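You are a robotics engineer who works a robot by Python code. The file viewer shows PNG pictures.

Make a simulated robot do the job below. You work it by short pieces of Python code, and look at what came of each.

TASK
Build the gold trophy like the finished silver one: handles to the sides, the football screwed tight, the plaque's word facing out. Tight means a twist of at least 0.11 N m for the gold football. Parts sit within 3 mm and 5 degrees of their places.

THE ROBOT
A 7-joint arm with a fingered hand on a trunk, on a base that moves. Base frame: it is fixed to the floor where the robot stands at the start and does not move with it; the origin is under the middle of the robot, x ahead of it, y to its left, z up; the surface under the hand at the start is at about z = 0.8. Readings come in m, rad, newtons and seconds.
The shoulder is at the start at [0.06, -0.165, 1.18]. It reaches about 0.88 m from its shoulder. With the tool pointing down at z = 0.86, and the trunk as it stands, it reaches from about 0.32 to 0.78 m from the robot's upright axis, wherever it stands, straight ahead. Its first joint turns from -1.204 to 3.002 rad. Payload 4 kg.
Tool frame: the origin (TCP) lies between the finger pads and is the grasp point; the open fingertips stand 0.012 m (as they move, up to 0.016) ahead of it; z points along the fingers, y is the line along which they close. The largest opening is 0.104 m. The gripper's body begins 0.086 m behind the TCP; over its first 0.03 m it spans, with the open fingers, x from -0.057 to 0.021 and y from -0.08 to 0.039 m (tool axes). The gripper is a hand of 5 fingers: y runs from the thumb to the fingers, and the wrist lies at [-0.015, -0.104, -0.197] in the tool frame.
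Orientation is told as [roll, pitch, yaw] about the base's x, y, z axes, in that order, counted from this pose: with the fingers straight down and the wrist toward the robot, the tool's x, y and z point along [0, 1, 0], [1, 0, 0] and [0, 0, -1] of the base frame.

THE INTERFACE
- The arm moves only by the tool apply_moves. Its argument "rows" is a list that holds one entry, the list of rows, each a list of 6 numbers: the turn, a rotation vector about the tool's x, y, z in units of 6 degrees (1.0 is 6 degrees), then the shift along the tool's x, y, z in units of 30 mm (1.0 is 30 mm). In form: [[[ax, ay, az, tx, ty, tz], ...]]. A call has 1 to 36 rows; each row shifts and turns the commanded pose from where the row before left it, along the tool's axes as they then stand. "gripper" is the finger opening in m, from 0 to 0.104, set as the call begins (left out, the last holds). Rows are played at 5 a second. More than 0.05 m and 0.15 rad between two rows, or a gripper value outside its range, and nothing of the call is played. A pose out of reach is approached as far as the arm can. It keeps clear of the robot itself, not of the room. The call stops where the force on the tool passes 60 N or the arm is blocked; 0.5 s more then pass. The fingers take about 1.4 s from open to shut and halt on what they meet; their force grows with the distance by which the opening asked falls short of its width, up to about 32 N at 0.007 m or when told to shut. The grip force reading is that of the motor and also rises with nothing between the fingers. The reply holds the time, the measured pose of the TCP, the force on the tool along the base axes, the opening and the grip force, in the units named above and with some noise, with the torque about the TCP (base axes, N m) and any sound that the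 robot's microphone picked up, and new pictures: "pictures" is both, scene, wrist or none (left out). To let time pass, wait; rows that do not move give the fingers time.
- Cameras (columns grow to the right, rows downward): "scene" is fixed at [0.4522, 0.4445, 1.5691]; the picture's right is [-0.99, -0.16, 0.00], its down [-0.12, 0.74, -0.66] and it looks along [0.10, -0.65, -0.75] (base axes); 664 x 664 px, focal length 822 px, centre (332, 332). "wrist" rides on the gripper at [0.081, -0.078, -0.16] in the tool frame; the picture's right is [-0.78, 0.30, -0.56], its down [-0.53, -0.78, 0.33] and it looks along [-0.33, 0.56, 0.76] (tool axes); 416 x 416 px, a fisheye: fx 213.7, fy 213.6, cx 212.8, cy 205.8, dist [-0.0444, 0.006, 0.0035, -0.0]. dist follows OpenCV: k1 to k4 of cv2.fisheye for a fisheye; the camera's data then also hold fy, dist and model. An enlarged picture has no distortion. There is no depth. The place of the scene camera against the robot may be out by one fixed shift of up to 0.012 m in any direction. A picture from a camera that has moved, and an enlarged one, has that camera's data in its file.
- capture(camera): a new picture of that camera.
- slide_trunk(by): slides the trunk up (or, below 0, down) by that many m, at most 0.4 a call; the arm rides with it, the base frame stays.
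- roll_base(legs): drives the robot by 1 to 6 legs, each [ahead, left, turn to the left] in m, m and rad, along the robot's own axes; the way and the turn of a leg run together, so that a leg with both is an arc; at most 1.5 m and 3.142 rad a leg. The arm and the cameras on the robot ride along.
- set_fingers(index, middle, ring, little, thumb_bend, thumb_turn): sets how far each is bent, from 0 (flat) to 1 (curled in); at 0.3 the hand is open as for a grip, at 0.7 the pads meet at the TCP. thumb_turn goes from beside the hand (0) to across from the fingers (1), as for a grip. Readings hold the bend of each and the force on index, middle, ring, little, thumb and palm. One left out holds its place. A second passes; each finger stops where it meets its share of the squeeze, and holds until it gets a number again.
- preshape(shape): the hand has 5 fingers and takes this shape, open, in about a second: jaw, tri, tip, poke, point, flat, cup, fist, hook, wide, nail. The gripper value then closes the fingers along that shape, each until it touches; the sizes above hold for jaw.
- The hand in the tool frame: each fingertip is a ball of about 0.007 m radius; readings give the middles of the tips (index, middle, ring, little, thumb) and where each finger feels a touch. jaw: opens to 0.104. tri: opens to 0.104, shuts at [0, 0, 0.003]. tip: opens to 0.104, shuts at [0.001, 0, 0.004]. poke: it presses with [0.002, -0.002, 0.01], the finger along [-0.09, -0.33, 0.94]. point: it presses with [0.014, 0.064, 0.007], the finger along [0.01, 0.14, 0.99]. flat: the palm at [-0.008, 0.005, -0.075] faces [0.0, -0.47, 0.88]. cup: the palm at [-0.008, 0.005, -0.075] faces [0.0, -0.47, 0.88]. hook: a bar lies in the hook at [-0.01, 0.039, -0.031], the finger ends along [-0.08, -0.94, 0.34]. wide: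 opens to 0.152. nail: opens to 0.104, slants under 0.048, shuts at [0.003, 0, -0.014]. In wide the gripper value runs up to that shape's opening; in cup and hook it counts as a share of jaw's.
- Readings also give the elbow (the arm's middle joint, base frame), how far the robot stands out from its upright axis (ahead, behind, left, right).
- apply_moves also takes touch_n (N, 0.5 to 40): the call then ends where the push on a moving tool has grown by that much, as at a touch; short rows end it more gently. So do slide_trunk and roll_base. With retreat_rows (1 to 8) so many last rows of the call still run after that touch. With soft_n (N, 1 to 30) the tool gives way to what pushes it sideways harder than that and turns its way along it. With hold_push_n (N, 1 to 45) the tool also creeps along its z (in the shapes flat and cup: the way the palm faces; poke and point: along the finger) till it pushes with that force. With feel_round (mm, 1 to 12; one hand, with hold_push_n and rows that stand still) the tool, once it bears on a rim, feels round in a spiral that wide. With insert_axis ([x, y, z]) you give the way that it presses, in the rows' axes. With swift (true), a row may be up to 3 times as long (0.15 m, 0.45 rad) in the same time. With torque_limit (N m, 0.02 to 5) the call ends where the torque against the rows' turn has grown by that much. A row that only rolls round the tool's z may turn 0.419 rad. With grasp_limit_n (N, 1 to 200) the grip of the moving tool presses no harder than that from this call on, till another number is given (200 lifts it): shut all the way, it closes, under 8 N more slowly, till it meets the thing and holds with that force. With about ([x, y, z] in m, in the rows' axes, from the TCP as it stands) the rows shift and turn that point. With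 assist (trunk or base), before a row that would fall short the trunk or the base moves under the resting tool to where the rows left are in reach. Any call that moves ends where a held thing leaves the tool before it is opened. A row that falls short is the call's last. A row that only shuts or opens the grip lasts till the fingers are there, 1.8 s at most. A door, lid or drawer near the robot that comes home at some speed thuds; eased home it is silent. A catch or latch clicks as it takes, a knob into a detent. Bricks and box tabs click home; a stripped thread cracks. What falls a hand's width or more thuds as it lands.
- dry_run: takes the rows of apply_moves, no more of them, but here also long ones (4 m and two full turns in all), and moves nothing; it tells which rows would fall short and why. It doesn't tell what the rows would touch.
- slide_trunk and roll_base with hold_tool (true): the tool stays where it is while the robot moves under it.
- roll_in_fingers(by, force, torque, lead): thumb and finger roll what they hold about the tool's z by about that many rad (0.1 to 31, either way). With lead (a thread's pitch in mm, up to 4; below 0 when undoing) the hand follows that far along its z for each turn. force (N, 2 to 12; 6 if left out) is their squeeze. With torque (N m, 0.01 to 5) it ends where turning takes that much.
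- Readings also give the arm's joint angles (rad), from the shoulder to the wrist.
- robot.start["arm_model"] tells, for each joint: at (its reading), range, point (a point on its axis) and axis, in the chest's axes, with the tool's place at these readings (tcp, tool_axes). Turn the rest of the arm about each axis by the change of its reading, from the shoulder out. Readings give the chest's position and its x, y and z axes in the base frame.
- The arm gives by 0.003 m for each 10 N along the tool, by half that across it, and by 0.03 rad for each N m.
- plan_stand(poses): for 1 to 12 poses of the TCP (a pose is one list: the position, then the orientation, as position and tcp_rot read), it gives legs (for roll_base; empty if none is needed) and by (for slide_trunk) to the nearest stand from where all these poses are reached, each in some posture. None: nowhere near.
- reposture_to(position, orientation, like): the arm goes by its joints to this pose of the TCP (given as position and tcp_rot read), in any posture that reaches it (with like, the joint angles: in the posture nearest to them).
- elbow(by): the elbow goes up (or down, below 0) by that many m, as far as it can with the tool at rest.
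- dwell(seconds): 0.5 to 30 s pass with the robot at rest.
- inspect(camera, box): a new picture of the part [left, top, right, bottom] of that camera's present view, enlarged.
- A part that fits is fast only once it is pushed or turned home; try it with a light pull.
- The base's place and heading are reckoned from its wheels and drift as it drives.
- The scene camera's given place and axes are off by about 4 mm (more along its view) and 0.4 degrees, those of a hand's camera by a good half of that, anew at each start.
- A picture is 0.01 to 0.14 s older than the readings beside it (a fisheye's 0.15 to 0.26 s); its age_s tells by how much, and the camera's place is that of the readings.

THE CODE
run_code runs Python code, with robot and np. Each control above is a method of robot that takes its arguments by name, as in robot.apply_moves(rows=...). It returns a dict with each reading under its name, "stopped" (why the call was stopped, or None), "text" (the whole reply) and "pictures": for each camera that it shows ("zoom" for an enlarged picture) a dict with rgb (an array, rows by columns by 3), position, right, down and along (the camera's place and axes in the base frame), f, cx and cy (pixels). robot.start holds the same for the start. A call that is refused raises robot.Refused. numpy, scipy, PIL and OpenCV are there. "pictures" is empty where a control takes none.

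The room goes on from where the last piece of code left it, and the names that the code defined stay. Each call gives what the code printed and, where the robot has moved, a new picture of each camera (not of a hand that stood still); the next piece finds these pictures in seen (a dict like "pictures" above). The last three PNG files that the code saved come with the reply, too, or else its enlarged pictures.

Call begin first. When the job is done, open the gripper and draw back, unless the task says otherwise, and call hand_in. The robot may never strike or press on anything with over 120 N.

Request:
begin()

```text
The code runs in /workdir/runs/start0.
clock: 0.0
position: [0.5009, -0.3755, 1.0536]
tcp_rot: [0.002, 0.001, 0.0]
wrist_force: [0.6, -1.2, 0.1]
wrist_torque: [0.02, -0.01, -0.01]
opening: 0.1038
gripper_force: 0.0
shape: jaw
bend: [0.3, 0.3, 0.3, 0.3, 0.3, 0.97]
finger forces: [0.0, 0.0, 0.0, 0.0, 0.0, 0.0]
fingertips: [[0.0067, 0.0576, 0.0033], [-0.0111, 0.0594, 0.0046], [-0.0281, 0.0584, -0.0008], [-0.0428, 0.0565, -0.0199], [0.0001, -0.0597, 0.0021]]
joint angles: [-0.11, 1.911, 0.089, 1.934, 1.576, -0.841, 0.51]
elbow: [0.0949, -0.4876, 1.29]
trunk travel left (down, up): [-0.675, 0.235]
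robot x, y, heading: [-0.0002, 0.0004, -0.003]
stands out: [0.577, 0.24, 0.24, 0.564]
chest position: [0.0017, -0.005, 1.1796]
chest axes: [[1.0, 0.0, -0.0015], [0.0, 1.0, 0.0038], [0.0015, -0.0038, 1.0]]
at 0 s; pictures: scene, wrist
```

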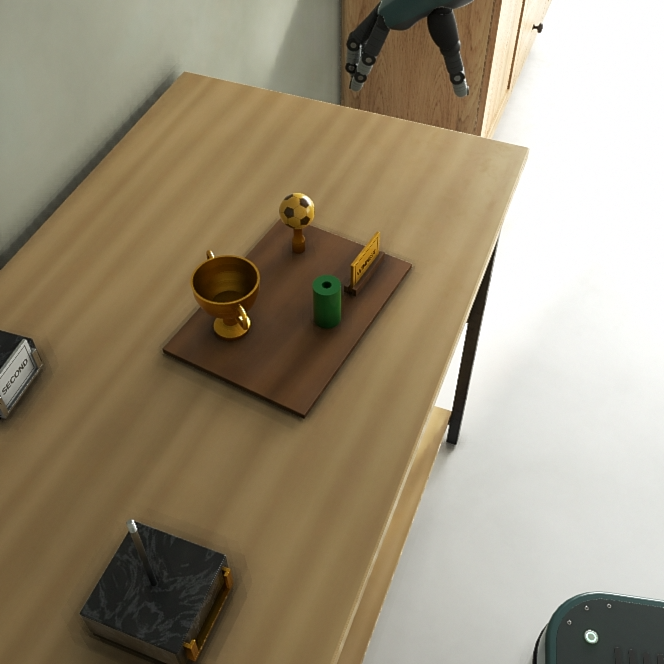

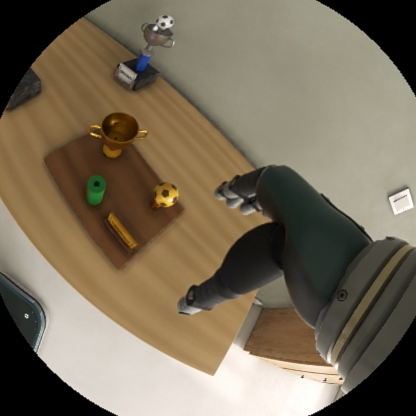

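```python
import numpy as np, cv2, time
from PIL import Image
print(robot.start.keys())
for k,v in robot.start.items():
    if k not in('pictures','text'): print(k,v)
for c,p in robot.start['pictures'].items():
    print(c,{k:v for k,v in p.items() if k!='rgb'})
r=robot.inspect(camera='scene',box=[150,170,420,440])
Image.fromarray(r['pictures']['zoom']['rgb']).save('a.png')
print({k:v for k,v in r['pictures']['zoom'].items() if k!='rgb'}, r['pictures']['zoom']['rgb'].shape)
r=robot.inspect(camera='scene',box=[70,494,240,664])
Image.fromarray(r['pictures']['zoom']['rgb']).save('b.png')
r=robot.inspect(camera='wrist',box=[100,5,190,95])
Image.fromarray(r['pictures']['zoom']['rgb']).save('c.png')
print({k:v for k,v in r['pictures']['zoom'].items() if k!='rgb'}, r['pictures']['zoom']['rgb'].shape)
```

```text
dict_keys(['stopped', 'text', 'clock', 'position', 'tcp_rot', 'wrist_force', 'wrist_torque', 'opening', 'gripper_force', 'shape', 'bend', 'finger forces', 'fingertips', 'joint angles', 'elbow', 'trunk travel left (down, up)', 'robot x, y, heading', 'stands out', 'chest position', 'chest axes', 'pictures', 'arm_model'])
stopped None
clock 0.0
position [0.5009, -0.3755, 1.0536]
tcp_rot [0.002, 0.001, 0.0]
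wrist_force [0.6, -1.2, 0.1]
wrist_torque [0.02, -0.01, -0.01]
opening 0.1038
gripper_force 0.0
shape jaw
bend [0.3, 0.3, 0.3, 0.3, 0.3, 0.97]
finger forces [0.0, 0.0, 0.0, 0.0, 0.0, 0.0]
fingertips [[0.0067, 0.0576, 0.0033], [-0.0111, 0.0594, 0.0046], [-0.0281, 0.0584, -0.0008], [-0.0428, 0.0565, -0.0199], [0.0001, -0.0597, 0.0021]]
joint angles [-0.11, 1.911, 0.089, 1.934, 1.576, -0.841, 0.51]
elbow [0.0949, -0.4876, 1.29]
trunk travel left (down, up) [-0.675, 0.235]
robot x, y, heading [-0.0002, 0.0004, -0.003]
stands out [0.577, 0.24, 0.24, 0.564]
chest position [0.0017, -0.005, 1.1796]
chest axes [[1.0, 0.0, -0.0015], [0.0, 1.0, 0.0038], [0.0015, -0.0038, 1.0]]
arm_model {'at': [-0.10978, 1.91044, 0.08971, 1.93382, 1.57586, -0.84107, 0.50929], 'range': [[-1.15192, 2.96706], [-0.40143, 2.56563], [-2.56563, 2.56563], [0.03491, 2.51327], [-2.86234, 2.86234], [-2.00713, 2.00713], [-3.00197, 3.00197]], 'point': [[0.0582, -0.0905, 0.0003], [0.0582, -0.1605, 0.0006], [0.0619, -0.2565, 0.0348], [0.0905, -0.48, 0.114], [0.1926, -0.4603, 0.1056], [0.3931, -0.3815, 0.0749], [0.4263, -0.3818, 0.031]], 'axis': [[0.0, -1.0, 0.0038], [-0.9941, 0.0004, 0.1081], [0.036, -0.9416, 0.3348], [0.0124, 0.3354, 0.942], [0.9214, 0.3621, -0.1411], [0.3884, -0.8714, 0.2998], [0.6035, -0.0053, -0.7974]], 'slides': [False, False, False, False, False, False, False], 'tcp': [0.4979, -0.3678, -0.1222], 'tool_axes': [[0.0004, 1.0, -0.0064], [1.0, -0.0004, 0.0021], [0.0021, -0.0064, -1.0]]}
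scene {'position': array([0.4522, 0.4445, 1.5691]), 'right': array([-0.9872, -0.1595,  0.    ]), 'down': array([-0.1202,  0.7444, -0.6568]), 'along': array([ 0.1047, -0.6484, -0.7541]), 'f': 821.8, 'cx': 332.0, 'cy': 332.0, 'age_s': 0.037}
wrist {'position': array([ 0.4234, -0.2955,  1.2124]), 'right': array([ 0.2958, -0.7774,  0.555 ]), 'down': array([-0.7776, -0.5335, -0.3328]), 'along': array([ 0.5549, -0.3331, -0.7624]), 'f': 213.7, 'cx': 212.8, 'cy': 205.8, 'fy': 213.6, 'dist': array([-0.0444,  0.006 ,  0.0035, -0.    ]), 'model': 'fisheye', 'age_s': 0.2}
{'position': array([0.4522, 0.4445, 1.5691]), 'right': array([-0.9872, -0.1595,  0.    ]), 'down': array([-0.1202,  0.7444, -0.6568]), 'along': array([ 0.1047, -0.6484, -0.7541]), 'f': 2021.0, 'cx': 447.6, 'cy': 398.4, 'age_s': 0.037} (664, 664, 3)
{'position': array([ 0.4234, -0.2955,  1.2124]), 'right': array([ 0.2958, -0.7774,  0.555 ]), 'down': array([-0.7776, -0.5335, -0.3328]), 'along': array([ 0.5549, -0.3331, -0.7624]), 'f': 205.5, 'cx': 440.4, 'cy': 440.4, 'age_s': 0.2} (416, 416, 3)
at 0 s; pictures: a.png, b.png, c.png
```

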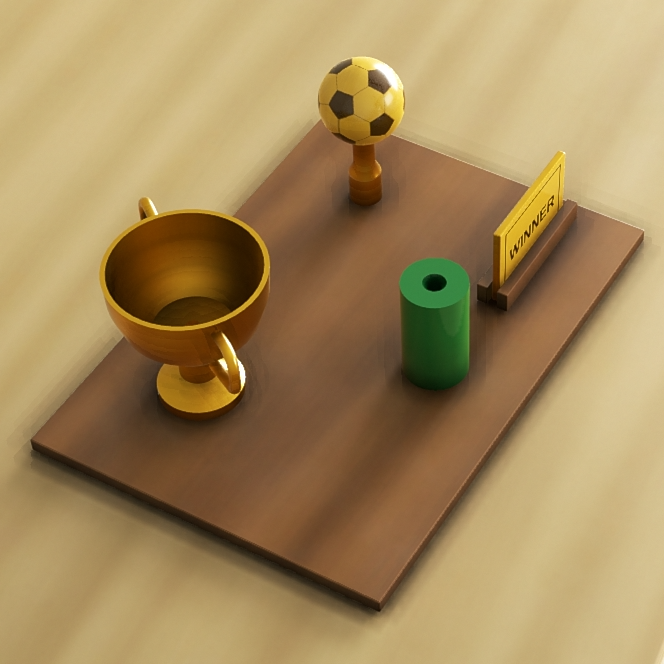

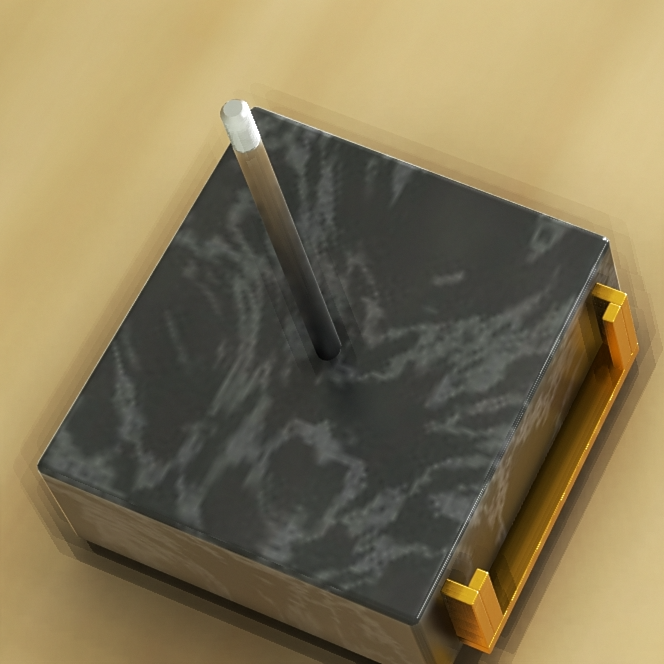

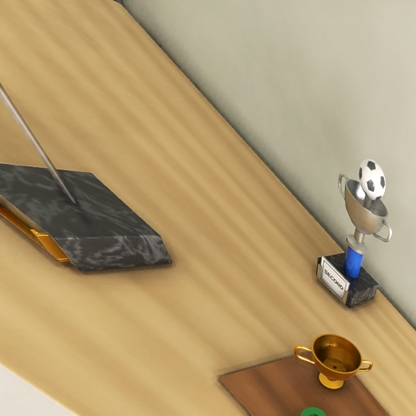

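```python
from scipy.spatial.transform import Rotation as Rot
np.set_printoptions(precision=4,suppress=True,linewidth=150)
R0=np.array([[0,1,0],[1,0,0],[0,0,-1.]]).T
def rpy2R(r): return Rot.from_euler('xyz',r).as_matrix()@R0
def R2rpy(R): return Rot.from_matrix(R@R0.T).as_euler('xyz')
def ray(p,uv):
    u,v=uv
    if p.get('model')=='fisheye':
        K=np.array([[p['f'],0,p['cx']],[0,p['fy'],p['cy']],[0,0,1]])
        x=(u-p['cx'])/p['f'];y=(v-p['cy'])/p['fy'];td=np.hypot(x,y);k=p['dist'];t=td
        for i in range(30): t=td/(1+k[0]*t**2+k[1]*t**4+k[2]*t**6+k[3]*t**8)
        s=np.sin(t)/max(td,1e-9)
        d=p['right']*x*s+p['down']*y*s+p['along']*np.cos(t)
    else:
        d=p['right']*(u-p['cx'])/p['f']+p['down']*(v-p['cy'])/p['f']+p['along']
    return np.array(p['position']),d/np.linalg.norm(d)
def proj(p,X):
    X=np.atleast_2d(X)-p['position']
    x=X@p['right'];y=X@p['down'];z=X@p['along']
    if p.get('model')=='fisheye':
        r=np.hypot(x,y);t=np.arctan2(r,z);k=p['dist'];td=t*(1+k[0]*t**2+k[1]*t**4+k[2]*t**6+k[3]*t**8)
        return np.c_[p['cx']+p['f']*td*x/r,p['cy']+p['fy']*td*y/r]
    return np.c_[p['cx']+p['f']*x/z,p['cy']+p['f']*y/z]
def onz(p,uv,z):
    o,d=ray(p,uv); return o+d*(z-o[2])/d[2]
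def tri(obs):
    A=np.zeros((3,3));b=np.zeros(3);rs=[ray(p,uv) for p,uv in obs]
    for o,d in rs:
        M=np.eye(3)-np.outer(d,d);A+=M;b+=M@o
    X=np.linalg.solve(A,b)
    return X,np.array([np.linalg.norm(np.cross(X-o,d)) for o,d in rs])
P={}
def zoom(cam,box,name,scale=1):
    r=robot.inspect(camera=cam,box=[int(b) for b in box]);p=r['pictures']['zoom'];P[name]=p
    im=Image.fromarray(p['rgb'])
    if scale!=1: im=im.resize((im.width*scale,im.height*scale),Image.BICUBIC)
    im.save(name+'.png');return p
S=robot.start['pictures']['scene'];W=robot.start['pictures']['wrist']
print('ball',tri([(S,(297,210)),(W,(166,194))]))
print('col top',tri([(S,(327,285)),(W,(96,183))]))
print('cup top',tri([(S,(226,280)),(W,(120,128))]))
print('tray corners',tri([(S,(304,415)),(W,(44,160))]),tri([(S,(411,265)),(W,(120,269))]))
print('table corner',tri([(S,(528,148)),(W,(213,375))]))
for uv in [(79,613),(135,521),(225,555),(177,654),(154,584)]: print(onz(S,uv,0.845))
for uv in [(528,148),(338,664),(184,72),(0,268),(44,367),(0,415)]: print(onz(S,uv,0.8))
zoom('scene',[0,320,110,430],'a')
zoom('scene',[325,210,415,300],'b')
zoom('scene',[255,180,345,270],'c')
```

```text
ball (array([ 0.6256, -0.3445,  0.8811]), array([0.001, 0.001]))
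col top (array([ 0.5687, -0.2269,  0.8733]), array([0.0024, 0.0024]))
cup top (array([ 0.6814, -0.1976,  0.8927]), array([0.0018, 0.0018]))
tray corners (array([ 0.5706, -0.0831,  0.8073]), array([0.0012, 0.0012])) (array([ 0.4755, -0.3417,  0.8093]), array([0.002, 0.002]))
table corner (array([ 0.3247, -0.6206,  0.8103]), array([0.0023, 0.0023]))
[0.7241 0.1894 0.845 ]
[0.7032 0.0933 0.845 ]
[0.608  0.1139 0.845 ]
[0.6267 0.2107 0.845 ]
[0.6657 0.1523 0.845 ]
[ 0.3206 -0.6364  0.8   ]
[0.4891 0.1813 0.8   ]
[ 0.9034 -0.7595  0.8   ]
[ 1.0133 -0.2578  0.8   ]
[ 0.8904 -0.107   0.8   ]
[ 0.9128 -0.0324  0.8   ]
at 0 s; pictures: a.png, b.png, c.png
```

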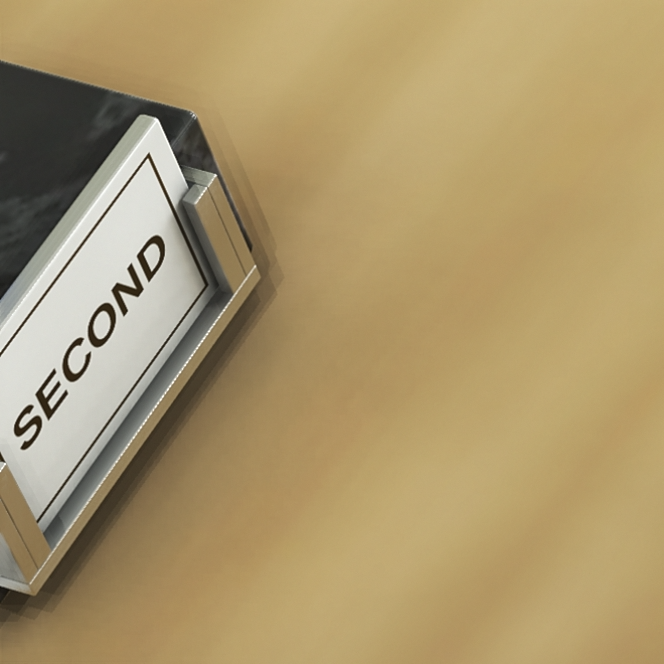

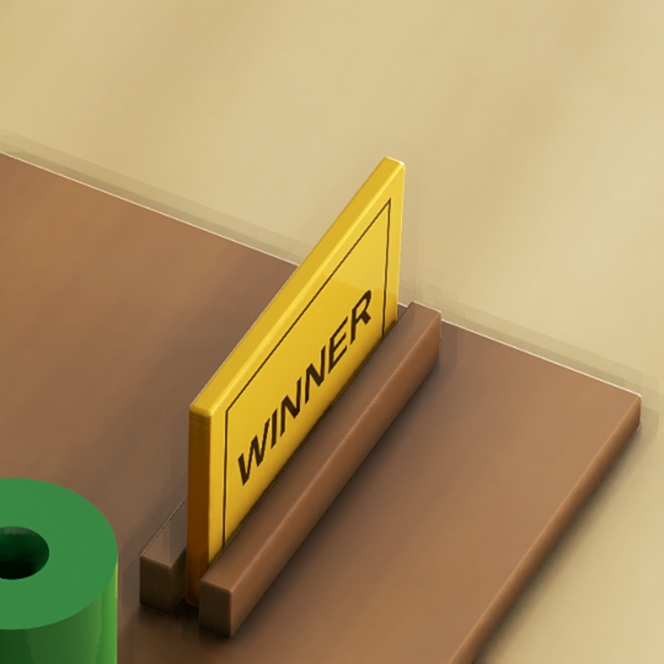

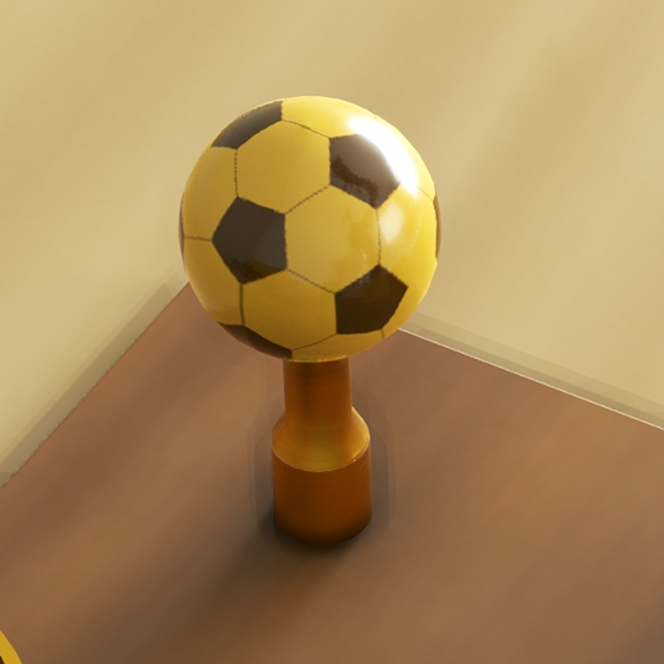

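```python
last=robot.start
def upd(r):
    global last
    last=r; return r
def pose(r=None):
    r=r or last
    return np.array(r['position'],float),rpy2R(r['tcp_rot'])
def mkrows(p0,R0_,p1,R1,step=0.03,astep=0.1,n=None):
    rv=Rot.from_matrix(R0_.T@R1).as_rotvec()
    if n is None: n=max(1,int(np.ceil(np.linalg.norm(p1-p0)/step-1e-9)),int(np.ceil(np.linalg.norm(rv)/astep-1e-9)))
    rows=[];R=R0_.copy();d=(p1-p0)/n
    for i in range(n):
        rows.append(list(rv/n/np.radians(6))+list(R.T@d/0.03))
        R=R@Rot.from_rotvec(rv/n).as_matrix()
    return [[float(x) for x in r] for r in rows]
def show(r,full=False):
    print('t',r['clock'],'pos',r['position'],'rot',r['tcp_rot'],'F',r['wrist_force'],'T',r['wrist_torque'],'open',r['opening'],'gf',r['gripper_force'],'stop',r['stopped'])
    if full: print(r['text'])
def goto(p,rpy=None,R=None,step=0.03,astep=0.1,hold=1,quiet=False,**kw):
    p0,Rc=pose()
    if R is None: R=Rc if rpy is None else rpy2R(rpy)
    rows=mkrows(p0,Rc,np.array(p,float),R,step,astep)+[[0.]*6]*hold
    while rows:
        r=upd(robot.apply_moves(rows=[rows[:36]],**kw));rows=rows[36:]
        if r['stopped']: break
    if not quiet: show(r)
    return r
def dry(p,rpy=None,R=None):
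    p0,Rc=pose()
    if R is None: R=Rc if rpy is None else rpy2R(rpy)
    r=robot.dry_run(rows=[mkrows(p0,Rc,np.array(p,float),R,0.05,0.15)]);print(r['text']);return r
def cap(cam,name,scale=1,save=True):
    r=robot.capture(camera=cam);p=r['pictures'][cam];P[name]=p
    if save:
        im=Image.fromarray(p['rgb'])
        if scale!=1: im=im.resize((im.width*scale,im.height*scale),Image.BICUBIC)
        im.save(name+'.png')
    return p
P['S0']=S;P['W0']=W
dry([0.55,-0.15,1.05],[0,0,0])
dry([0.666,0.152,1.05],[0,0,0])
dry([0.666,0.152,1.05],[0,0,0.6])
dry([0.666,0.152,0.87],[0,0,0.6])
dry([0.61,0.16,0.85],[0,0,-0.2])
r=goto([0.55,-0.2,1.05],[0,0,0]);print(r['text'])
```

```text
every row is in reach
fingertips at the last pose, as now bent (base frame): [[0.607, -0.143, 1.047], [0.608, -0.16, 1.046], [0.608, -0.177, 1.05], [0.606, -0.192, 1.069], [0.49, -0.149, 1.048]]
would fall short: row 8, 9, 10, 11, 12 (row 8: joint 1, 2 at its end (1 is at the shoulder); short by 0.028 m and 0.0 rad; another posture of the arm reaches the last pose; with assist the robot looks for a place from which the rows are in reach)
fingertips at the last pose, as now bent (base frame): [[0.724, 0.159, 1.047], [0.725, 0.142, 1.046], [0.725, 0.125, 1.05], [0.723, 0.11, 1.069], [0.607, 0.153, 1.048]]
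would fall short: row 9, 10, 11, 12 (row 9: joint 1, 2 at its end (1 is at the shoulder); short by 0.048 m and 0.052 rad; another posture of the arm reaches the last pose; with assist the robot looks for a place from which the rows are in reach)
fingertips at the last pose, as now bent (base frame): [[0.71, 0.19, 1.047], [0.721, 0.177, 1.046], [0.73, 0.163, 1.05], [0.737, 0.149, 1.069], [0.617, 0.119, 1.048]]
would fall short: row 8, 9, 10, 11, 12 (row 8: joint 1, 2 at its end (1 is at the shoulder); short by 0.041 m and 0.035 rad; another posture of the arm reaches the last pose; with assist the robot looks for a place from which the rows are in reach)
fingertips at the last pose, as now bent (base frame): [[0.71, 0.19, 0.867], [0.721, 0.177, 0.866], [0.73, 0.162, 0.87], [0.737, 0.149, 0.889], [0.617, 0.119, 0.868]]
would fall short: row 7, 8, 9, 10, 11, 12 (row 7: joint 1, 2 at its end (1 is at the shoulder); short by 0.016 m and 0.0 rad; another posture of the arm reaches the last pose; with assist the robot looks for a place from which the rows are in reach)
fingertips at the last pose, as now bent (base frame): [[0.668, 0.155, 0.847], [0.665, 0.138, 0.846], [0.662, 0.121, 0.85], [0.657, 0.107, 0.869], [0.552, 0.172, 0.848]]
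t 2.1 pos [0.5501, -0.2002, 1.0505] rot [0.002, 0.001, -0.001] F [1.5, -0.5, 0.9] T [0.02, 0.01, 0.03] open 0.1038 gf 0.0 stop None
clock: 2.1
position: [0.5501, -0.2002, 1.0505]
tcp_rot: [0.002, 0.001, -0.001]
wrist_force: [1.5, -0.5, 0.9]
wrist_torque: [0.02, 0.01, 0.03]
opening: 0.1038
gripper_force: 0.0
shape: jaw
bend: [0.3, 0.3, 0.3, 0.3, 0.3, 0.97]
finger forces: [0.0, 0.0, 0.0, 0.0, 0.1, 0.1]
fingertips: [[0.0067, 0.0576, 0.0033], [-0.0111, 0.0594, 0.0046], [-0.0281, 0.0584, -0.0008], [-0.0428, 0.0565, -0.0199], [0.0001, -0.0597, 0.0021]]
joint angles: [-0.611, 2.347, 0.543, 1.993, 1.438, -0.757, 1.14]
elbow: [0.217, -0.4003, 1.3709]
joints allow a turn about the tool's z of: [1.571, -2.443]
trunk travel left (down, up): [-0.675, 0.235]
robot x, y, heading: [-0.0002, 0.0004, -0.003]
stands out: [0.626, 0.24, 0.24, 0.485]
chest position: [0.0027, -0.0028, 1.1792]
chest axes: [[1.0, 0.0, -0.002], [0.0, 1.0, 0.0029], [0.002, -0.0029, 1.0]]
at 2 s; pictures: scene, wrist
```

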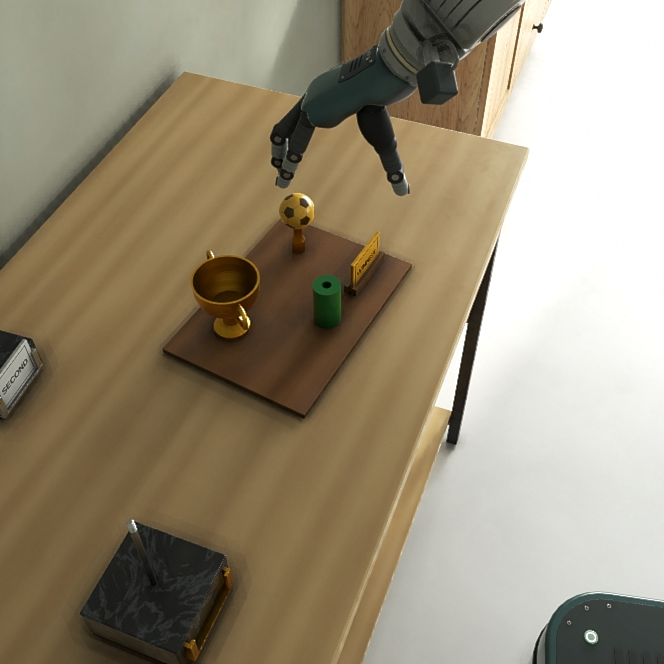

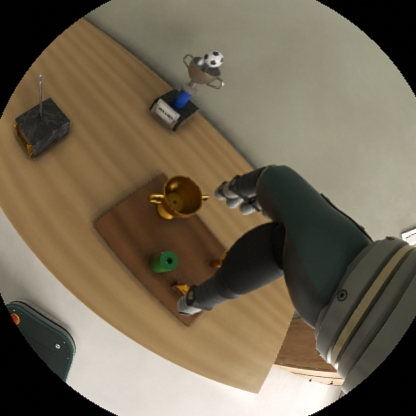

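```python
P['W1']=seen['wrist'];P['S1']=seen['scene']
AM=robot.start['arm_model']
at=np.array(AM['at']);rng=np.array(AM['range']);pts=np.array(AM['point']);axs=np.array(AM['axis']);axs/=np.linalg.norm(axs,axis=1)[:,None]
def fk(q,alljoints=False):
    R=np.eye(3);t=np.zeros(3);J=[]
    for i in range(7):
        J.append(R@pts[i]+t)
        Ri=Rot.from_rotvec(axs[i]*(q[i]-at[i])).as_matrix()
        t=t+R@(pts[i]-Ri@pts[i]);R=R@Ri
    p=R@np.array(AM['tcp'])+t;Rt=R@np.array(AM['tool_axes']).T
    return (p,Rt,J) if alljoints else (p,Rt)
print(fk(last['joint angles'])[0]+last['chest position'])
from scipy.optimize import least_squares
mid=rng.mean(1);half=(rng[:,1]-rng[:,0])/2
def ik(p,R,q0):
    def f(q):
        pp,RR=fk(q)
        return np.r_[(pp-p)*30,Rot.from_matrix(RR.T@R).as_rotvec()*10,0.15*((q-mid)/half)**3]
    s=least_squares(f,np.clip(q0,rng[:,0]+.01,rng[:,1]-.01),bounds=(rng[:,0],rng[:,1]),max_nfev=40)
    return s.x,np.linalg.norm(s.fun[:3])/30,np.min(np.minimum(s.x-rng[:,0],rng[:,1]-s.x))
poses={'A':([.52,-.28,.85],-.3),'B':([.612,.163,.85],-.2),'C':([.569,-.227,.86],0),'D':([.666,.152,1.05],-.2),'D2':([.666,.152,1.0],-1.0),'D3':([.666,.152,1.0],.9),'E':([.68,-.2,.88],-.4),'G':([.626,-.345,.88],0)}
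for st in [(0,0,0,1.18),(0.05,0.25,-0.2,1.18),(0.05,0.25,0,1.18),(0.05,0.25,0,1.3),(0.07,0.2,0,1.3),(0.07,0.33,0,1.3)]:
    Rb=Rot.from_euler('z',st[2]).as_matrix();out=[]
    for k,(p,y) in poses.items():
        q,e,m=ik(Rb.T@(np.array(p)-[st[0],st[1],st[3]]),Rb.T@rpy2R([0,0,y]),at)
        out.append(f'{k}:{e*1000:.0f}/{m:.2f}')
    print(st,out)
print(robot.plan_stand(poses=[list(p)+[0,0,y] for p,y in poses.values()])['text'])
zoom('wrist',[140,40,240,140],'a',2)
```

```text
[ 0.5492 -0.1952  1.0532]
(0, 0, 0, 1.18) ['A:0/0.11', 'B:214/0.00', 'C:0/0.05', 'D:164/0.00', 'D2:219/0.00', 'D3:144/0.00', 'E:35/0.00', 'G:0/0.07']
(0.05, 0.25, -0.2, 1.18) ['A:0/0.98', 'B:101/0.00', 'C:0/0.02', 'D:53/0.00', 'D2:112/0.00', 'D3:45/0.00', 'E:19/0.00', 'G:41/0.00']
(0.05, 0.25, 0, 1.18) ['A:0/0.91', 'B:42/0.00', 'C:0/0.97', 'D:0/0.00', 'D2:49/0.00', 'D3:0/0.03', 'E:0/0.05', 'G:0/0.80']
(0.05, 0.25, 0, 1.3) ['A:0/1.12', 'B:123/0.00', 'C:0/1.18', 'D:16/0.00', 'D2:85/0.00', 'D3:21/0.00', 'E:0/1.07', 'G:0/0.45']
(0.07, 0.2, 0, 1.3) ['A:0/0.91', 'B:142/0.00', 'C:0/0.97', 'D:38/0.00', 'D2:105/0.00', 'D3:32/0.00', 'E:0/1.06', 'G:0/0.93']
(0.07, 0.33, 0, 1.3) ['A:0/1.10', 'B:84/0.00', 'C:0/1.06', 'D:0/0.08', 'D2:38/0.00', 'D3:1/0.00', 'E:0/0.89', 'G:27/0.10']
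legs: [[0.15, 0.075, 0.0]]
by: 0.0
at 2 s; pictures: scene, wrist, a.png
```

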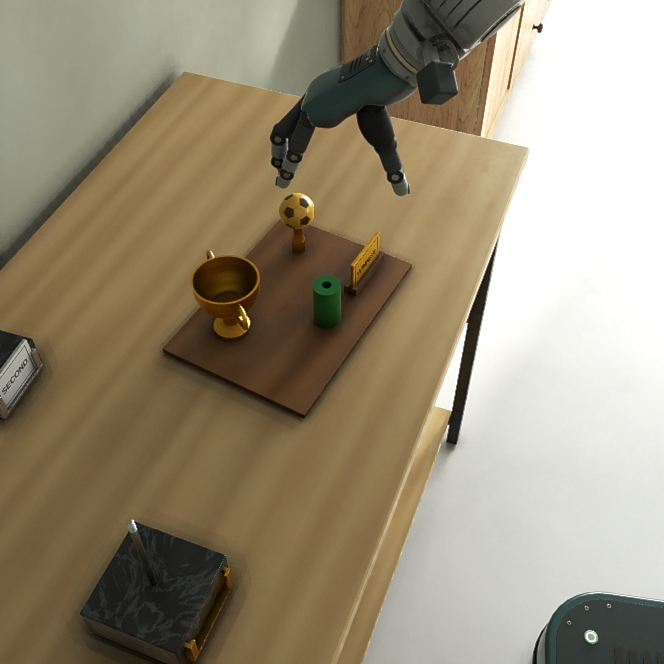

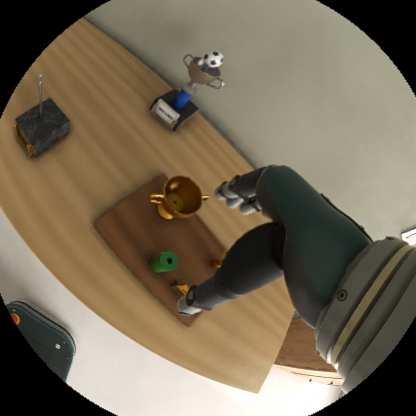

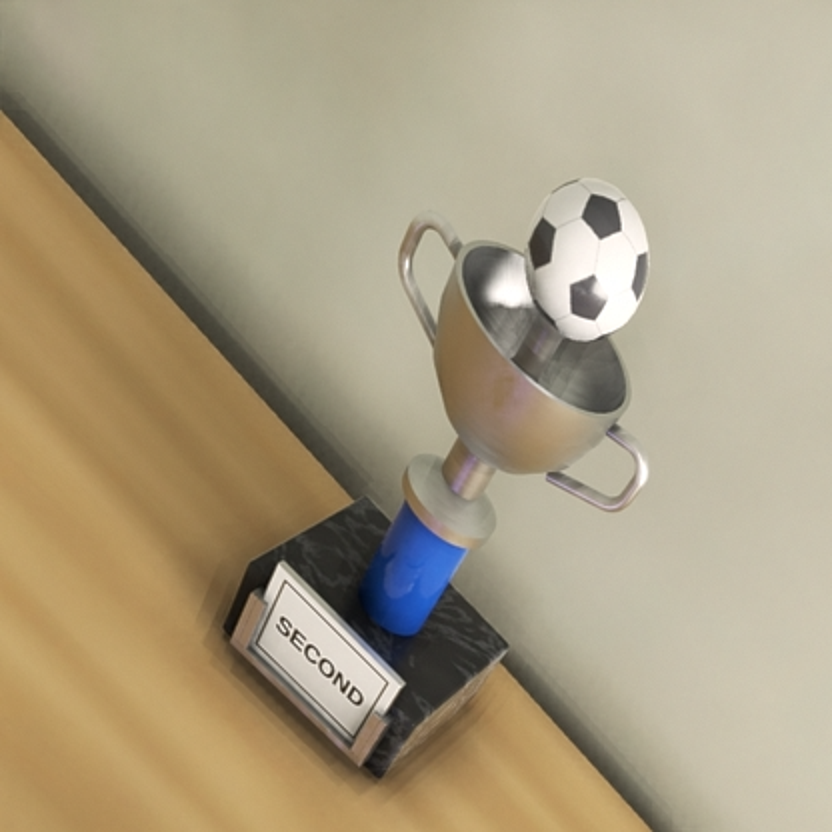

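```python
rs=np.random.default_rng(0)
def multi(p,R,n=12):
    out=[]
    for i in range(n):
        q,e,m=ik(p,R,mid+half*rs.uniform(-.8,.8,7))
        if e<0.002 and not any(np.abs(q-o[0]).max()<0.25 for o in out): out.append((q,m))
    return sorted(out,key=lambda o:-o[1])
t0=time.time()
for st in [(0.08,0.22,0,1.18)]:
    Rb=Rot.from_euler('z',st[2]).as_matrix()
    for k,(p,y) in poses.items():
        for q,m in multi(Rb.T@(np.array(p)-[st[0],st[1],st[3]]),Rb.T@rpy2R([0,0,y]),8)[:3]:
            print(k,q.round(2),round(m,2),'elbow',(fk(q,True)[2][3]+[st[0],st[1],st[3]]).round(2))
print(time.time()-t0)
```

```text
A [ 0.35  1.7  -0.88  1.78  1.03 -0.5   0.85] 0.73 elbow [ 0.14 -0.28  1.21]
A [-0.22  1.84 -0.47  1.78  0.94 -0.34  1.11] 0.73 elbow [ 0.17 -0.27  1.26]
A [-0.08  1.78 -0.55  1.78 -2.15  0.4  -2.15] 0.71 elbow [ 0.16 -0.28  1.24]
B [ 1.11  0.65 -1.44  1.94  0.54 -1.5   1.49] 0.51 elbow [ 0.39 -0.13  1.06]
B [ 1.48  0.62 -1.88  1.94 -2.45  1.32 -1.39] 0.42 elbow [ 0.42 -0.12  1.15]
B [ 0.86  0.59 -1.13  1.94  0.4  -1.6   1.3 ] 0.41 elbow [ 0.37 -0.12  1.  ]
C [-0.11  1.39 -0.1   1.72  1.22 -0.76  0.24] 0.79 elbow [ 0.15 -0.27  1.12]
C [1.75 0.05 2.14 1.72 2.16 1.17 1.12] 0.43 elbow [0.47 0.03 1.23]
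C [ 1.5  -0.07  1.88  1.72 -0.8  -1.4  -1.83] 0.33 elbow [0.48 0.06 1.15]
D [ 1.81  0.64 -1.68  1.81  1.13 -1.44  1.41] 0.57 elbow [ 0.41 -0.13  1.25]
D [-1.06  2.57  1.11  1.81  1.29 -1.2   1.5 ] 0.0 elbow [ 0.4  -0.11  1.32]
D2 [ 1.91  0.35 -1.99  1.59  1.36 -1.65  2.19] 0.36 elbow [ 0.45 -0.04  1.28]
D2 [ 0.78 -0.4  -0.11  1.59  2.19  2.01 -2.4 ] 0.0 elbow [0.37 0.19 0.97]
D3 [ 1.36  0.77 -1.23  1.66  1.47 -1.13 -0.05] 0.85 elbow [ 0.39 -0.16  1.14]
D3 [ 1.99  0.72 -2.12  1.66 -1.18  0.65  3.  ] 0.0 elbow [ 0.39 -0.15  1.28]
D3 [-0.95  2.57  0.69  1.66 -0.78  0.46  2.76] 0.0 elbow [ 0.38 -0.11  1.34]
E [ 1.1   1.19 -1.25  1.51  0.92 -0.98  0.88] 1.0 elbow [ 0.27 -0.25  1.12]
E [ 0.63  1.01 -0.52  1.51  0.73 -1.19  0.66] 0.82 elbow [ 0.26 -0.22  1.04]
E [ 1.31  1.2  -1.54  1.51 -2.17  0.91 -2.2 ] 0.69 elbow [ 0.27 -0.25  1.15]
G [ 0.48  1.16 -0.28  1.14  1.35 -1.01 -0.34] 0.99 elbow [ 0.22 -0.25  1.07]
G [1.61 0.32 1.97 1.14 2.05 1.2  1.47] 0.59 elbow [ 0.46 -0.07  1.18]
G [ 0.45  1.09 -0.13  1.14 -1.89  1.08  2.77] 0.23 elbow [ 0.23 -0.24  1.05]
5.841445684432983
at 2 s; pictures: none, as the robot has not moved
```

```python
dry([0.50,-0.2,1.08],[0,0,1.3])
r=goto([0.50,-0.2,1.08],[0,0,1.3]);print(r['joint angles'])
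cap('wrist','W2',2)
```

```text
every row is in reach
fingertips at the last pose, as now bent (base frame): [[0.509, -0.141, 1.077], [0.525, -0.145, 1.076], [0.542, -0.149, 1.08], [0.556, -0.155, 1.099], [0.483, -0.256, 1.078]]
t 6.0 pos [0.4998, -0.1987, 1.0798] rot [-0.004, -0.001, 1.299] F [-0.8, 0.1, 0.4] T [-0.02, -0.01, -0.01] open 0.1038 gf 0.1 stop None
[-0.862, 2.072, 0.941, 1.751, 2.356, -1.066, -0.864]
at 6 s; pictures: scene, wrist, W2.png
```

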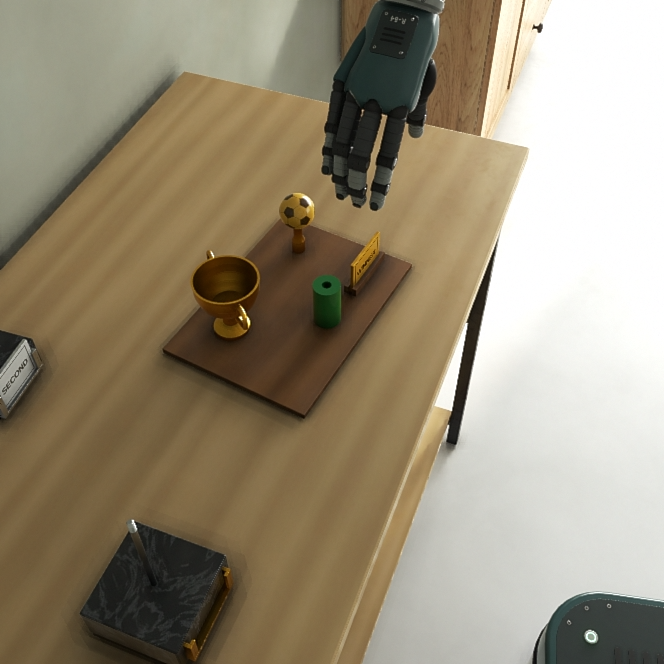

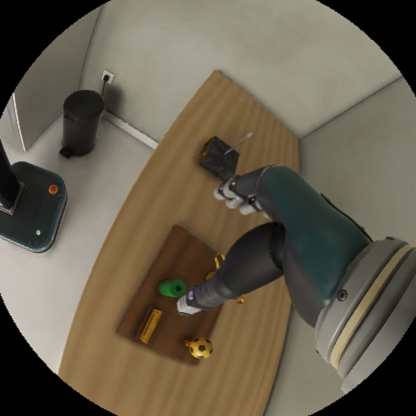

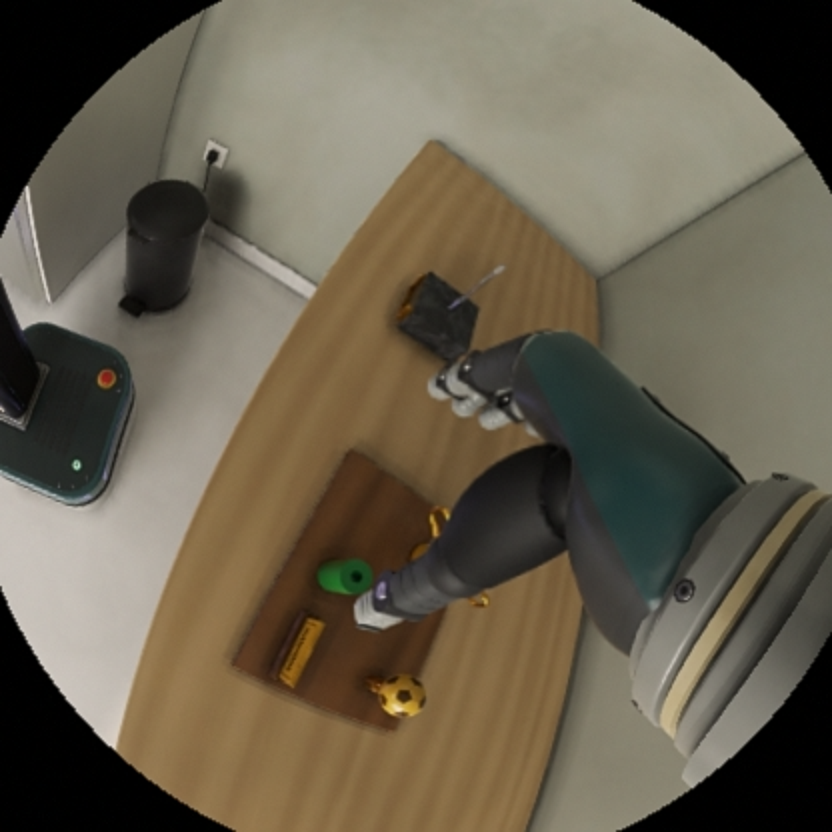

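```python
p=P['W2']
for n,uv in [('pedal',(130,315)),('bin',(175,308)),('cab corner',(50,300)),('cab',(120,235)),('skirt',(300,297)),('robot corner',(120,350)),('robot corner2',(90,503))]:
    print(n,onz(p,np.array(uv)/2,0.0 if 'robot' not in n else 0.2))
print(onz(p,(216,70),0.8))
```

```text
pedal [0.0398 0.4261 0.    ]
bin [0.1782 0.5091 0.    ]
cab corner [-0.2738  0.3741  0.    ]
cab [-0.1661  0.7147  0.    ]
skirt [0.5886 0.7435 0.    ]
robot corner [0.1165 0.211  0.2   ]
robot corner2 [ 0.1733 -0.1788  0.2   ]
[0.6247 0.7308 0.8   ]
at 6 s; pictures: none, as the robot has not moved
```

```python
q0=np.array([1.3,0.8,-1.3,1.8,1.1,-1.2,1.0])
for st in [(0.12,0.10,0,1.18),(0.12,0.10,0,1.28),(0.12,0.10,0,1.08),(0.10,0.08,0.25,1.18),(0.10,0.08,0.25,1.28),(0.08,0.07,0.45,1.2),(0.0,0.0,0.5,1.2)]:
    Rb=Rot.from_euler('z',st[2]).as_matrix();out=[]
    for k,(p,y) in poses.items():
        q,e,m=ik(Rb.T@(np.array(p)-[st[0],st[1],st[3]]),Rb.T@rpy2R([0,0,y]),q0)
        out.append(f'{k}:{e*1000:.0f}/{m:.2f}')
    print(st,out)
p=P['W2']
for uv in [(45,325),(100,338),(128,365),(133,400),(122,455),(100,497),(75,505),(0,470)]: print(onz(p,np.array(uv)/2,0.12),onz(p,np.array(uv)/2,0.2))
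for uv in [(450,410),(425,480),(363,664)]: print(onz(S,uv,0.2),onz(S,uv,0.3))
print(onz(S,(453,443),0))
```

```text
(0.12, 0.1, 0, 1.18) ['A:0/0.33', 'B:0/0.44', 'C:0/0.40', 'D:0/0.54', 'D2:0/0.33', 'D3:0/0.75', 'E:0/0.66', 'G:0/0.82']
(0.12, 0.1, 0, 1.28) ['A:0/0.51', 'B:0/0.44', 'C:0/0.57', 'D:0/0.53', 'D2:0/0.32', 'D3:0/0.78', 'E:0/0.80', 'G:0/0.96']
(0.12, 0.1, 0, 1.08) ['A:0/0.24', 'B:0/0.49', 'C:0/0.33', 'D:0/0.51', 'D2:0/0.29', 'D3:0/0.81', 'E:0/0.61', 'G:0/0.77']
(0.1, 0.08, 0.25, 1.18) ['A:0/0.28', 'B:0/0.41', 'C:0/0.35', 'D:0/0.48', 'D2:0/0.31', 'D3:0/0.68', 'E:0/0.59', 'G:0/0.74']
(0.1, 0.08, 0.25, 1.28) ['A:0/0.47', 'B:0/0.43', 'C:0/0.52', 'D:0/0.48', 'D2:0/0.32', 'D3:0/0.71', 'E:0/0.73', 'G:0/0.90']
(0.08, 0.07, 0.45, 1.2) ['A:0/0.33', 'B:0/0.41', 'C:0/0.39', 'D:0/0.42', 'D2:0/0.27', 'D3:0/0.65', 'E:0/0.60', 'G:0/0.59']
(0.0, 0.0, 0.5, 1.2) ['A:0/0.40', 'B:0/0.52', 'C:0/0.50', 'D:0/0.48', 'D2:0/0.27', 'D3:0/0.91', 'E:0/0.83', 'G:0/0.74']
[-0.1786  0.2344  0.12  ] [-0.1372  0.1997  0.2   ]
[0.0179 0.259  0.12  ] [0.0453 0.2225 0.2   ]
[0.1369 0.2132 0.12  ] [0.1558 0.1799 0.2   ]
[0.1899 0.1239 0.12  ] [0.205  0.0971 0.2   ]
[ 0.209  -0.0267  0.12  ] [ 0.2227 -0.0428  0.2   ]
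[ 0.1794 -0.1496  0.12  ] [ 0.1952 -0.1569  0.2   ]
[ 0.1154 -0.1921  0.12  ] [ 0.1358 -0.1963  0.2   ]
[-0.1358 -0.1865  0.12  ] [-0.0975 -0.1912  0.2   ]
[ 0.3709 -0.5627  0.2   ] [ 0.3769 -0.4892  0.3   ]
[ 0.4072 -0.391   0.2   ] [ 0.4105 -0.33    0.3   ]
[ 0.4776 -0.0305  0.2   ] [0.4757 0.0042 0.3   ]
[ 0.3463 -0.6192  0.    ]
at 6 s; pictures: none, as the robot has not moved
```

```python
r=goto([0.50,-0.25,1.08],[0,0,0.2])
r=upd(robot.slide_trunk(by=0.07));show(r)
r=upd(robot.roll_base(legs=[[0.09,0.08,0.0]]));show(r,True)
```

```text
t 8.6 pos [0.4988, -0.25, 1.0796] rot [-0.005, 0.003, 0.199] F [0.5, -0.1, 0.4] T [-0.01, -0.01, -0.01] open 0.1038 gf 0.1 stop None
t 10.0 pos [0.4988, -0.2498, 1.1491] rot [-0.003, 0.005, 0.201] F [-0.1, 0.2, 0.4] T [0.0, 0.0, 0.0] open 0.1038 gf 0.0 stop None
t 11.7 pos [0.5919, -0.1687, 1.1493] rot [-0.005, 0.005, 0.201] F [0.4, -1.2, 0.1] T [-0.02, 0.01, 0.02] open 0.1038 gf 0.0 stop None
clock: 11.7
position: [0.5919, -0.1687, 1.1493]
tcp_rot: [-0.005, 0.005, 0.201]
wrist_force: [0.4, -1.2, 0.1]
wrist_torque: [-0.02, 0.01, 0.02]
opening: 0.1038
gripper_force: 0.0
shape: jaw
bend: [0.3, 0.3, 0.3, 0.3, 0.3, 0.97]
finger forces: [0.0, 0.0, 0.0, 0.0, 0.0, 0.0]
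fingertips: [[0.0067, 0.0576, 0.0033], [-0.0111, 0.0594, 0.0046], [-0.0281, 0.0584, -0.0008], [-0.0428, 0.0565, -0.0199], [0.0001, -0.0597, 0.0021]]
joint angles: [-0.494, 1.981, 0.621, 2.07, 1.557, -0.934, 0.637]
elbow: [0.2346, -0.3927, 1.3705]
trunk travel left (down, up): [-0.746, 0.164]
robot x, y, heading: [0.0885, 0.0786, -0.001]
stands out: [0.58, 0.24, 0.24, 0.555]
chest position: [0.0939, 0.0749, 1.2505]
chest axes: [[1.0, 0.0003, -0.0024], [-0.0003, 1.0, 0.0028], [0.0024, -0.0028, 1.0]]
at 12 s; pictures: scene, wrist
```

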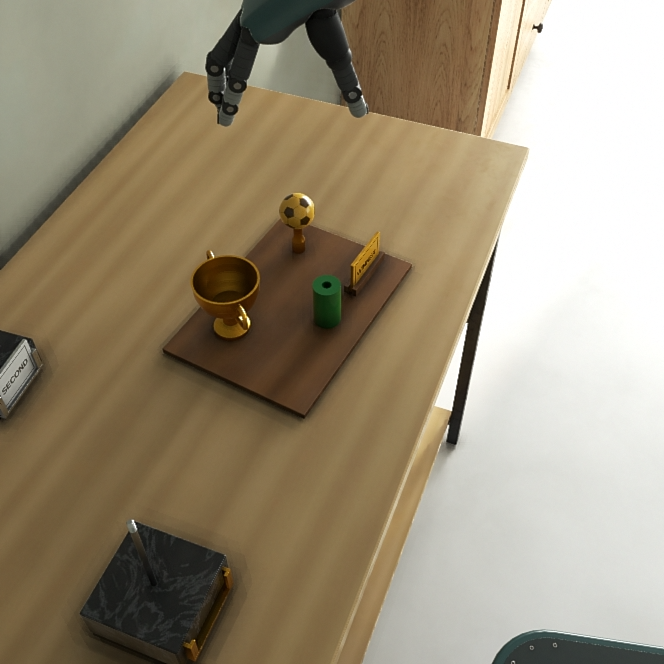

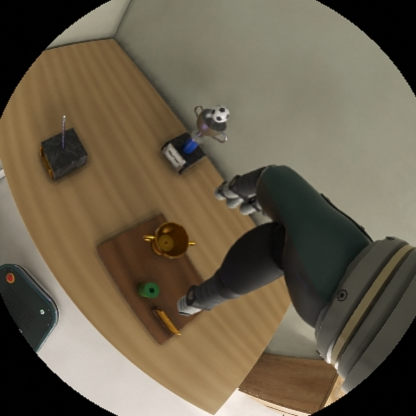

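```python
def chest():
    return np.array(last['chest position']),np.array(last['chest axes']).T
def ikw(p,rpy,q0=None):
    c,Rc=chest()
    return ik(Rc.T@(np.array(p)-c),Rc.T@rpy2R(rpy),np.array(last['joint angles']) if q0 is None else q0)
q,e,m=ikw([0.6,-0.1,1.13],[0,0,0.1],q0);print(q,e,m,fk(q,True)[2][3]+chest()[0])
r=upd(robot.reposture_to(position=[0.6,-0.1,1.13],orientation=[0,0,0.1],like=[float(x) for x in q]));show(r,True)
for k,(p,y) in poses.items():
    print(k,end=' ');rr=robot.dry_run(rows=[mkrows(*pose(),np.array(p),rpy2R([0,0,y]),0.05,0.15)]);print(rr['text'].split('\n')[0])
```

```text
[ 1.6707  1.1229 -1.4308  2.1262  1.2168 -1.345   0.9352] 3.764484342675106e-05 0.3870773686707065 [ 0.316  -0.3834  1.2717]
t 16.6 pos [0.6007, -0.0999, 1.1297] rot [0.001, 0.004, 0.098] F [0.4, -0.5, 0.3] T [0.02, -0.01, 0.02] open 0.1038 gf 0.0 stop None
clock: 16.6
position: [0.6007, -0.0999, 1.1297]
tcp_rot: [0.001, 0.004, 0.098]
wrist_force: [0.4, -0.5, 0.3]
wrist_torque: [0.02, -0.01, 0.02]
opening: 0.1038
gripper_force: 0.0
shape: jaw
bend: [0.3, 0.3, 0.3, 0.3, 0.3, 0.97]
finger forces: [0.0, 0.1, 0.1, 0.0, 0.0, 0.0]
fingertips: [[0.0067, 0.0576, 0.0033], [-0.0111, 0.0594, 0.0046], [-0.0281, 0.0584, -0.0008], [-0.0428, 0.0565, -0.0199], [0.0001, -0.0597, 0.0021]]
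joint angles: [1.499, 1.112, -1.288, 2.143, 1.148, -1.382, 0.934]
elbow: [0.3193, -0.3789, 1.2645]
trunk travel left (down, up): [-0.746, 0.164]
robot x, y, heading: [0.0888, 0.0789, -0.001]
stands out: [0.586, 0.24, 0.24, 0.537]
chest position: [0.0944, 0.0757, 1.2698]
chest axes: [[1.0, -0.0001, -0.0022], [0.0001, 1.0, 0.0032], [0.0022, -0.0032, 1.0]]
A every row is in reach
B every row is in reach
C every row is in reach
D every row is in reach
D2 every row is in reach
D3 every row is in reach
E every row is in reach
G every row is in reach
at 17 s; pictures: scene, wrist
```

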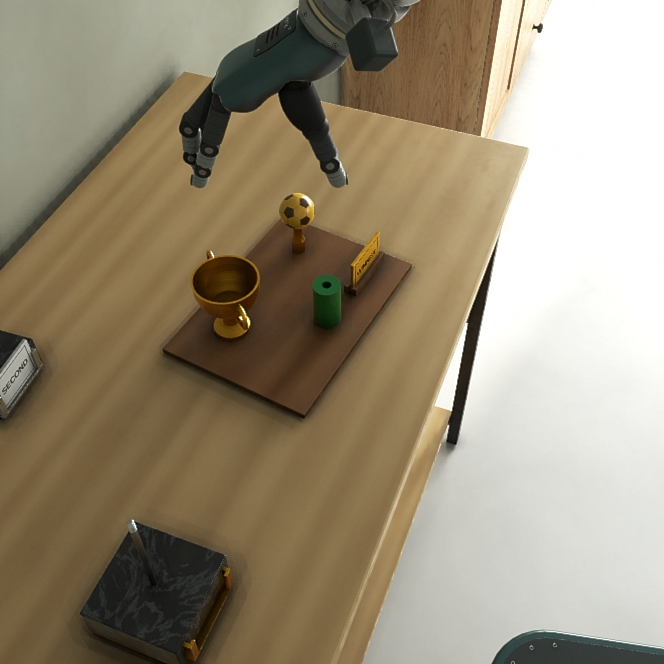

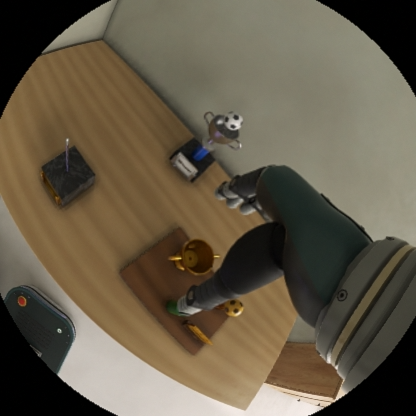

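```python
import pickle
from PIL import ImageDraw
def rectify(p,X,rad,N=640,up=(0,0,1)):
    o=np.array(p['position']);a=np.array(X)-o;d=np.linalg.norm(a);a/=d
    rt=np.cross(a,up);rt/=np.linalg.norm(rt);dn=np.cross(a,rt)
    f=N/2/(rad/d);c=(N-1)/2
    u,v=np.meshgrid(np.arange(N),np.arange(N))
    D=(a+rt*((u.ravel()-c)/f)[:,None]+dn*((v.ravel()-c)/f)[:,None])
    uv=proj(p,o+D).astype(np.float32).reshape(N,N,2)
    if p.get('pix',True): uv=uv-0.5
    rgb=cv2.remap(np.ascontiguousarray(p['rgb']),uv[...,0],uv[...,1],cv2.INTER_CUBIC)
    return dict(rgb=rgb,position=o,right=rt,down=dn,along=a,f=f,cx=c,cy=c,pix=False,src={k:v for k,v in p.items() if k!='rgb'})
def look(cam,X,rad,name,N=640,save=True,up=(0,0,1)):
    base=robot.capture(camera=cam)['pictures'][cam]
    X=np.array(X,float);a=X-base['position'];a/=np.linalg.norm(a)
    rt=np.cross(a,up);rt/=np.linalg.norm(rt);dn=np.cross(a,rt)
    uv=proj(base,[X+rad*1.12*(np.cos(t)*rt+np.sin(t)*dn) for t in np.linspace(0,6.28,16)])
    n=base['rgb'].shape[0];c=(uv.max(0)+uv.min(0))/2;h=min(max((uv.max(0)-uv.min(0)).max()/2,12),n/2-1)
    c=np.clip(c,h,n-h)
    box=[int(round(x)) for x in (c[0]-h,c[1]-h,c[0]+h,c[1]+h)]
    rr=robot.inspect(camera=cam,box=box);z=rr['pictures']['zoom']
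    p=rectify(z,X,rad,N,up);p['cam']=cam;p['tool']=pose();p['raw']=z;P[name]=p
    if save: Image.fromarray(p['rgb']).save(name+'.png')
    return p
def montage(names,fn,cols=2,imgs=None):
    ims=imgs or [P[n]['rgb'] for n in names];N=ims[0].shape[0];rows=(len(ims)+cols-1)//cols
    M=np.zeros((rows*N,cols*N,3),np.uint8)
    for i,im in enumerate(ims): M[i//cols*N:(i//cols+1)*N,i%cols*N:(i%cols+1)*N]=im
    Image.fromarray(M).save(fn)
def viewpose(X,rpy,d=0.35,dirt=(0,0.57,0.82)):
    R=rpy2R(rpy);dirt=np.array(dirt)/np.linalg.norm(dirt)
    return np.array(X)-R@(np.array([0.081,-0.078,-0.16])+d*dirt)
BX=np.array([0.660,0.152,0.88])
for i,y in enumerate([-0.7,0.1,1.2]):
    p=viewpose(BX,[0,0,y],0.36,(-0.05,0.5,0.85));print(p);dry(p,[0,0,y])
r=robot.capture(camera='wrist');print(r.keys())
```

```text
[0.5398 0.1712 1.0299]
every row is in reach
fingertips at the last pose, as now bent (base frame): [[0.587, 0.138, 1.027], [0.577, 0.124, 1.026], [0.566, 0.111, 1.03], [0.555, 0.101, 1.049], [0.494, 0.209, 1.028]]
[0.5625 0.0791 1.0299]
every row is in reach
fingertips at the last pose, as now bent (base frame): [[0.619, 0.091, 1.027], [0.622, 0.074, 1.026], [0.624, 0.057, 1.03], [0.623, 0.042, 1.049], [0.503, 0.073, 1.028]]
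[0.6807 0.032  1.0299]
every row is in reach
fingertips at the last pose, as now bent (base frame): [[0.696, 0.088, 1.028], [0.712, 0.083, 1.027], [0.728, 0.077, 1.031], [0.741, 0.07, 1.05], [0.659, -0.023, 1.029]]
dict_keys(['stopped', 'text', 'taken', 'pictures'])
at 17 s; pictures: scene, wrist
```

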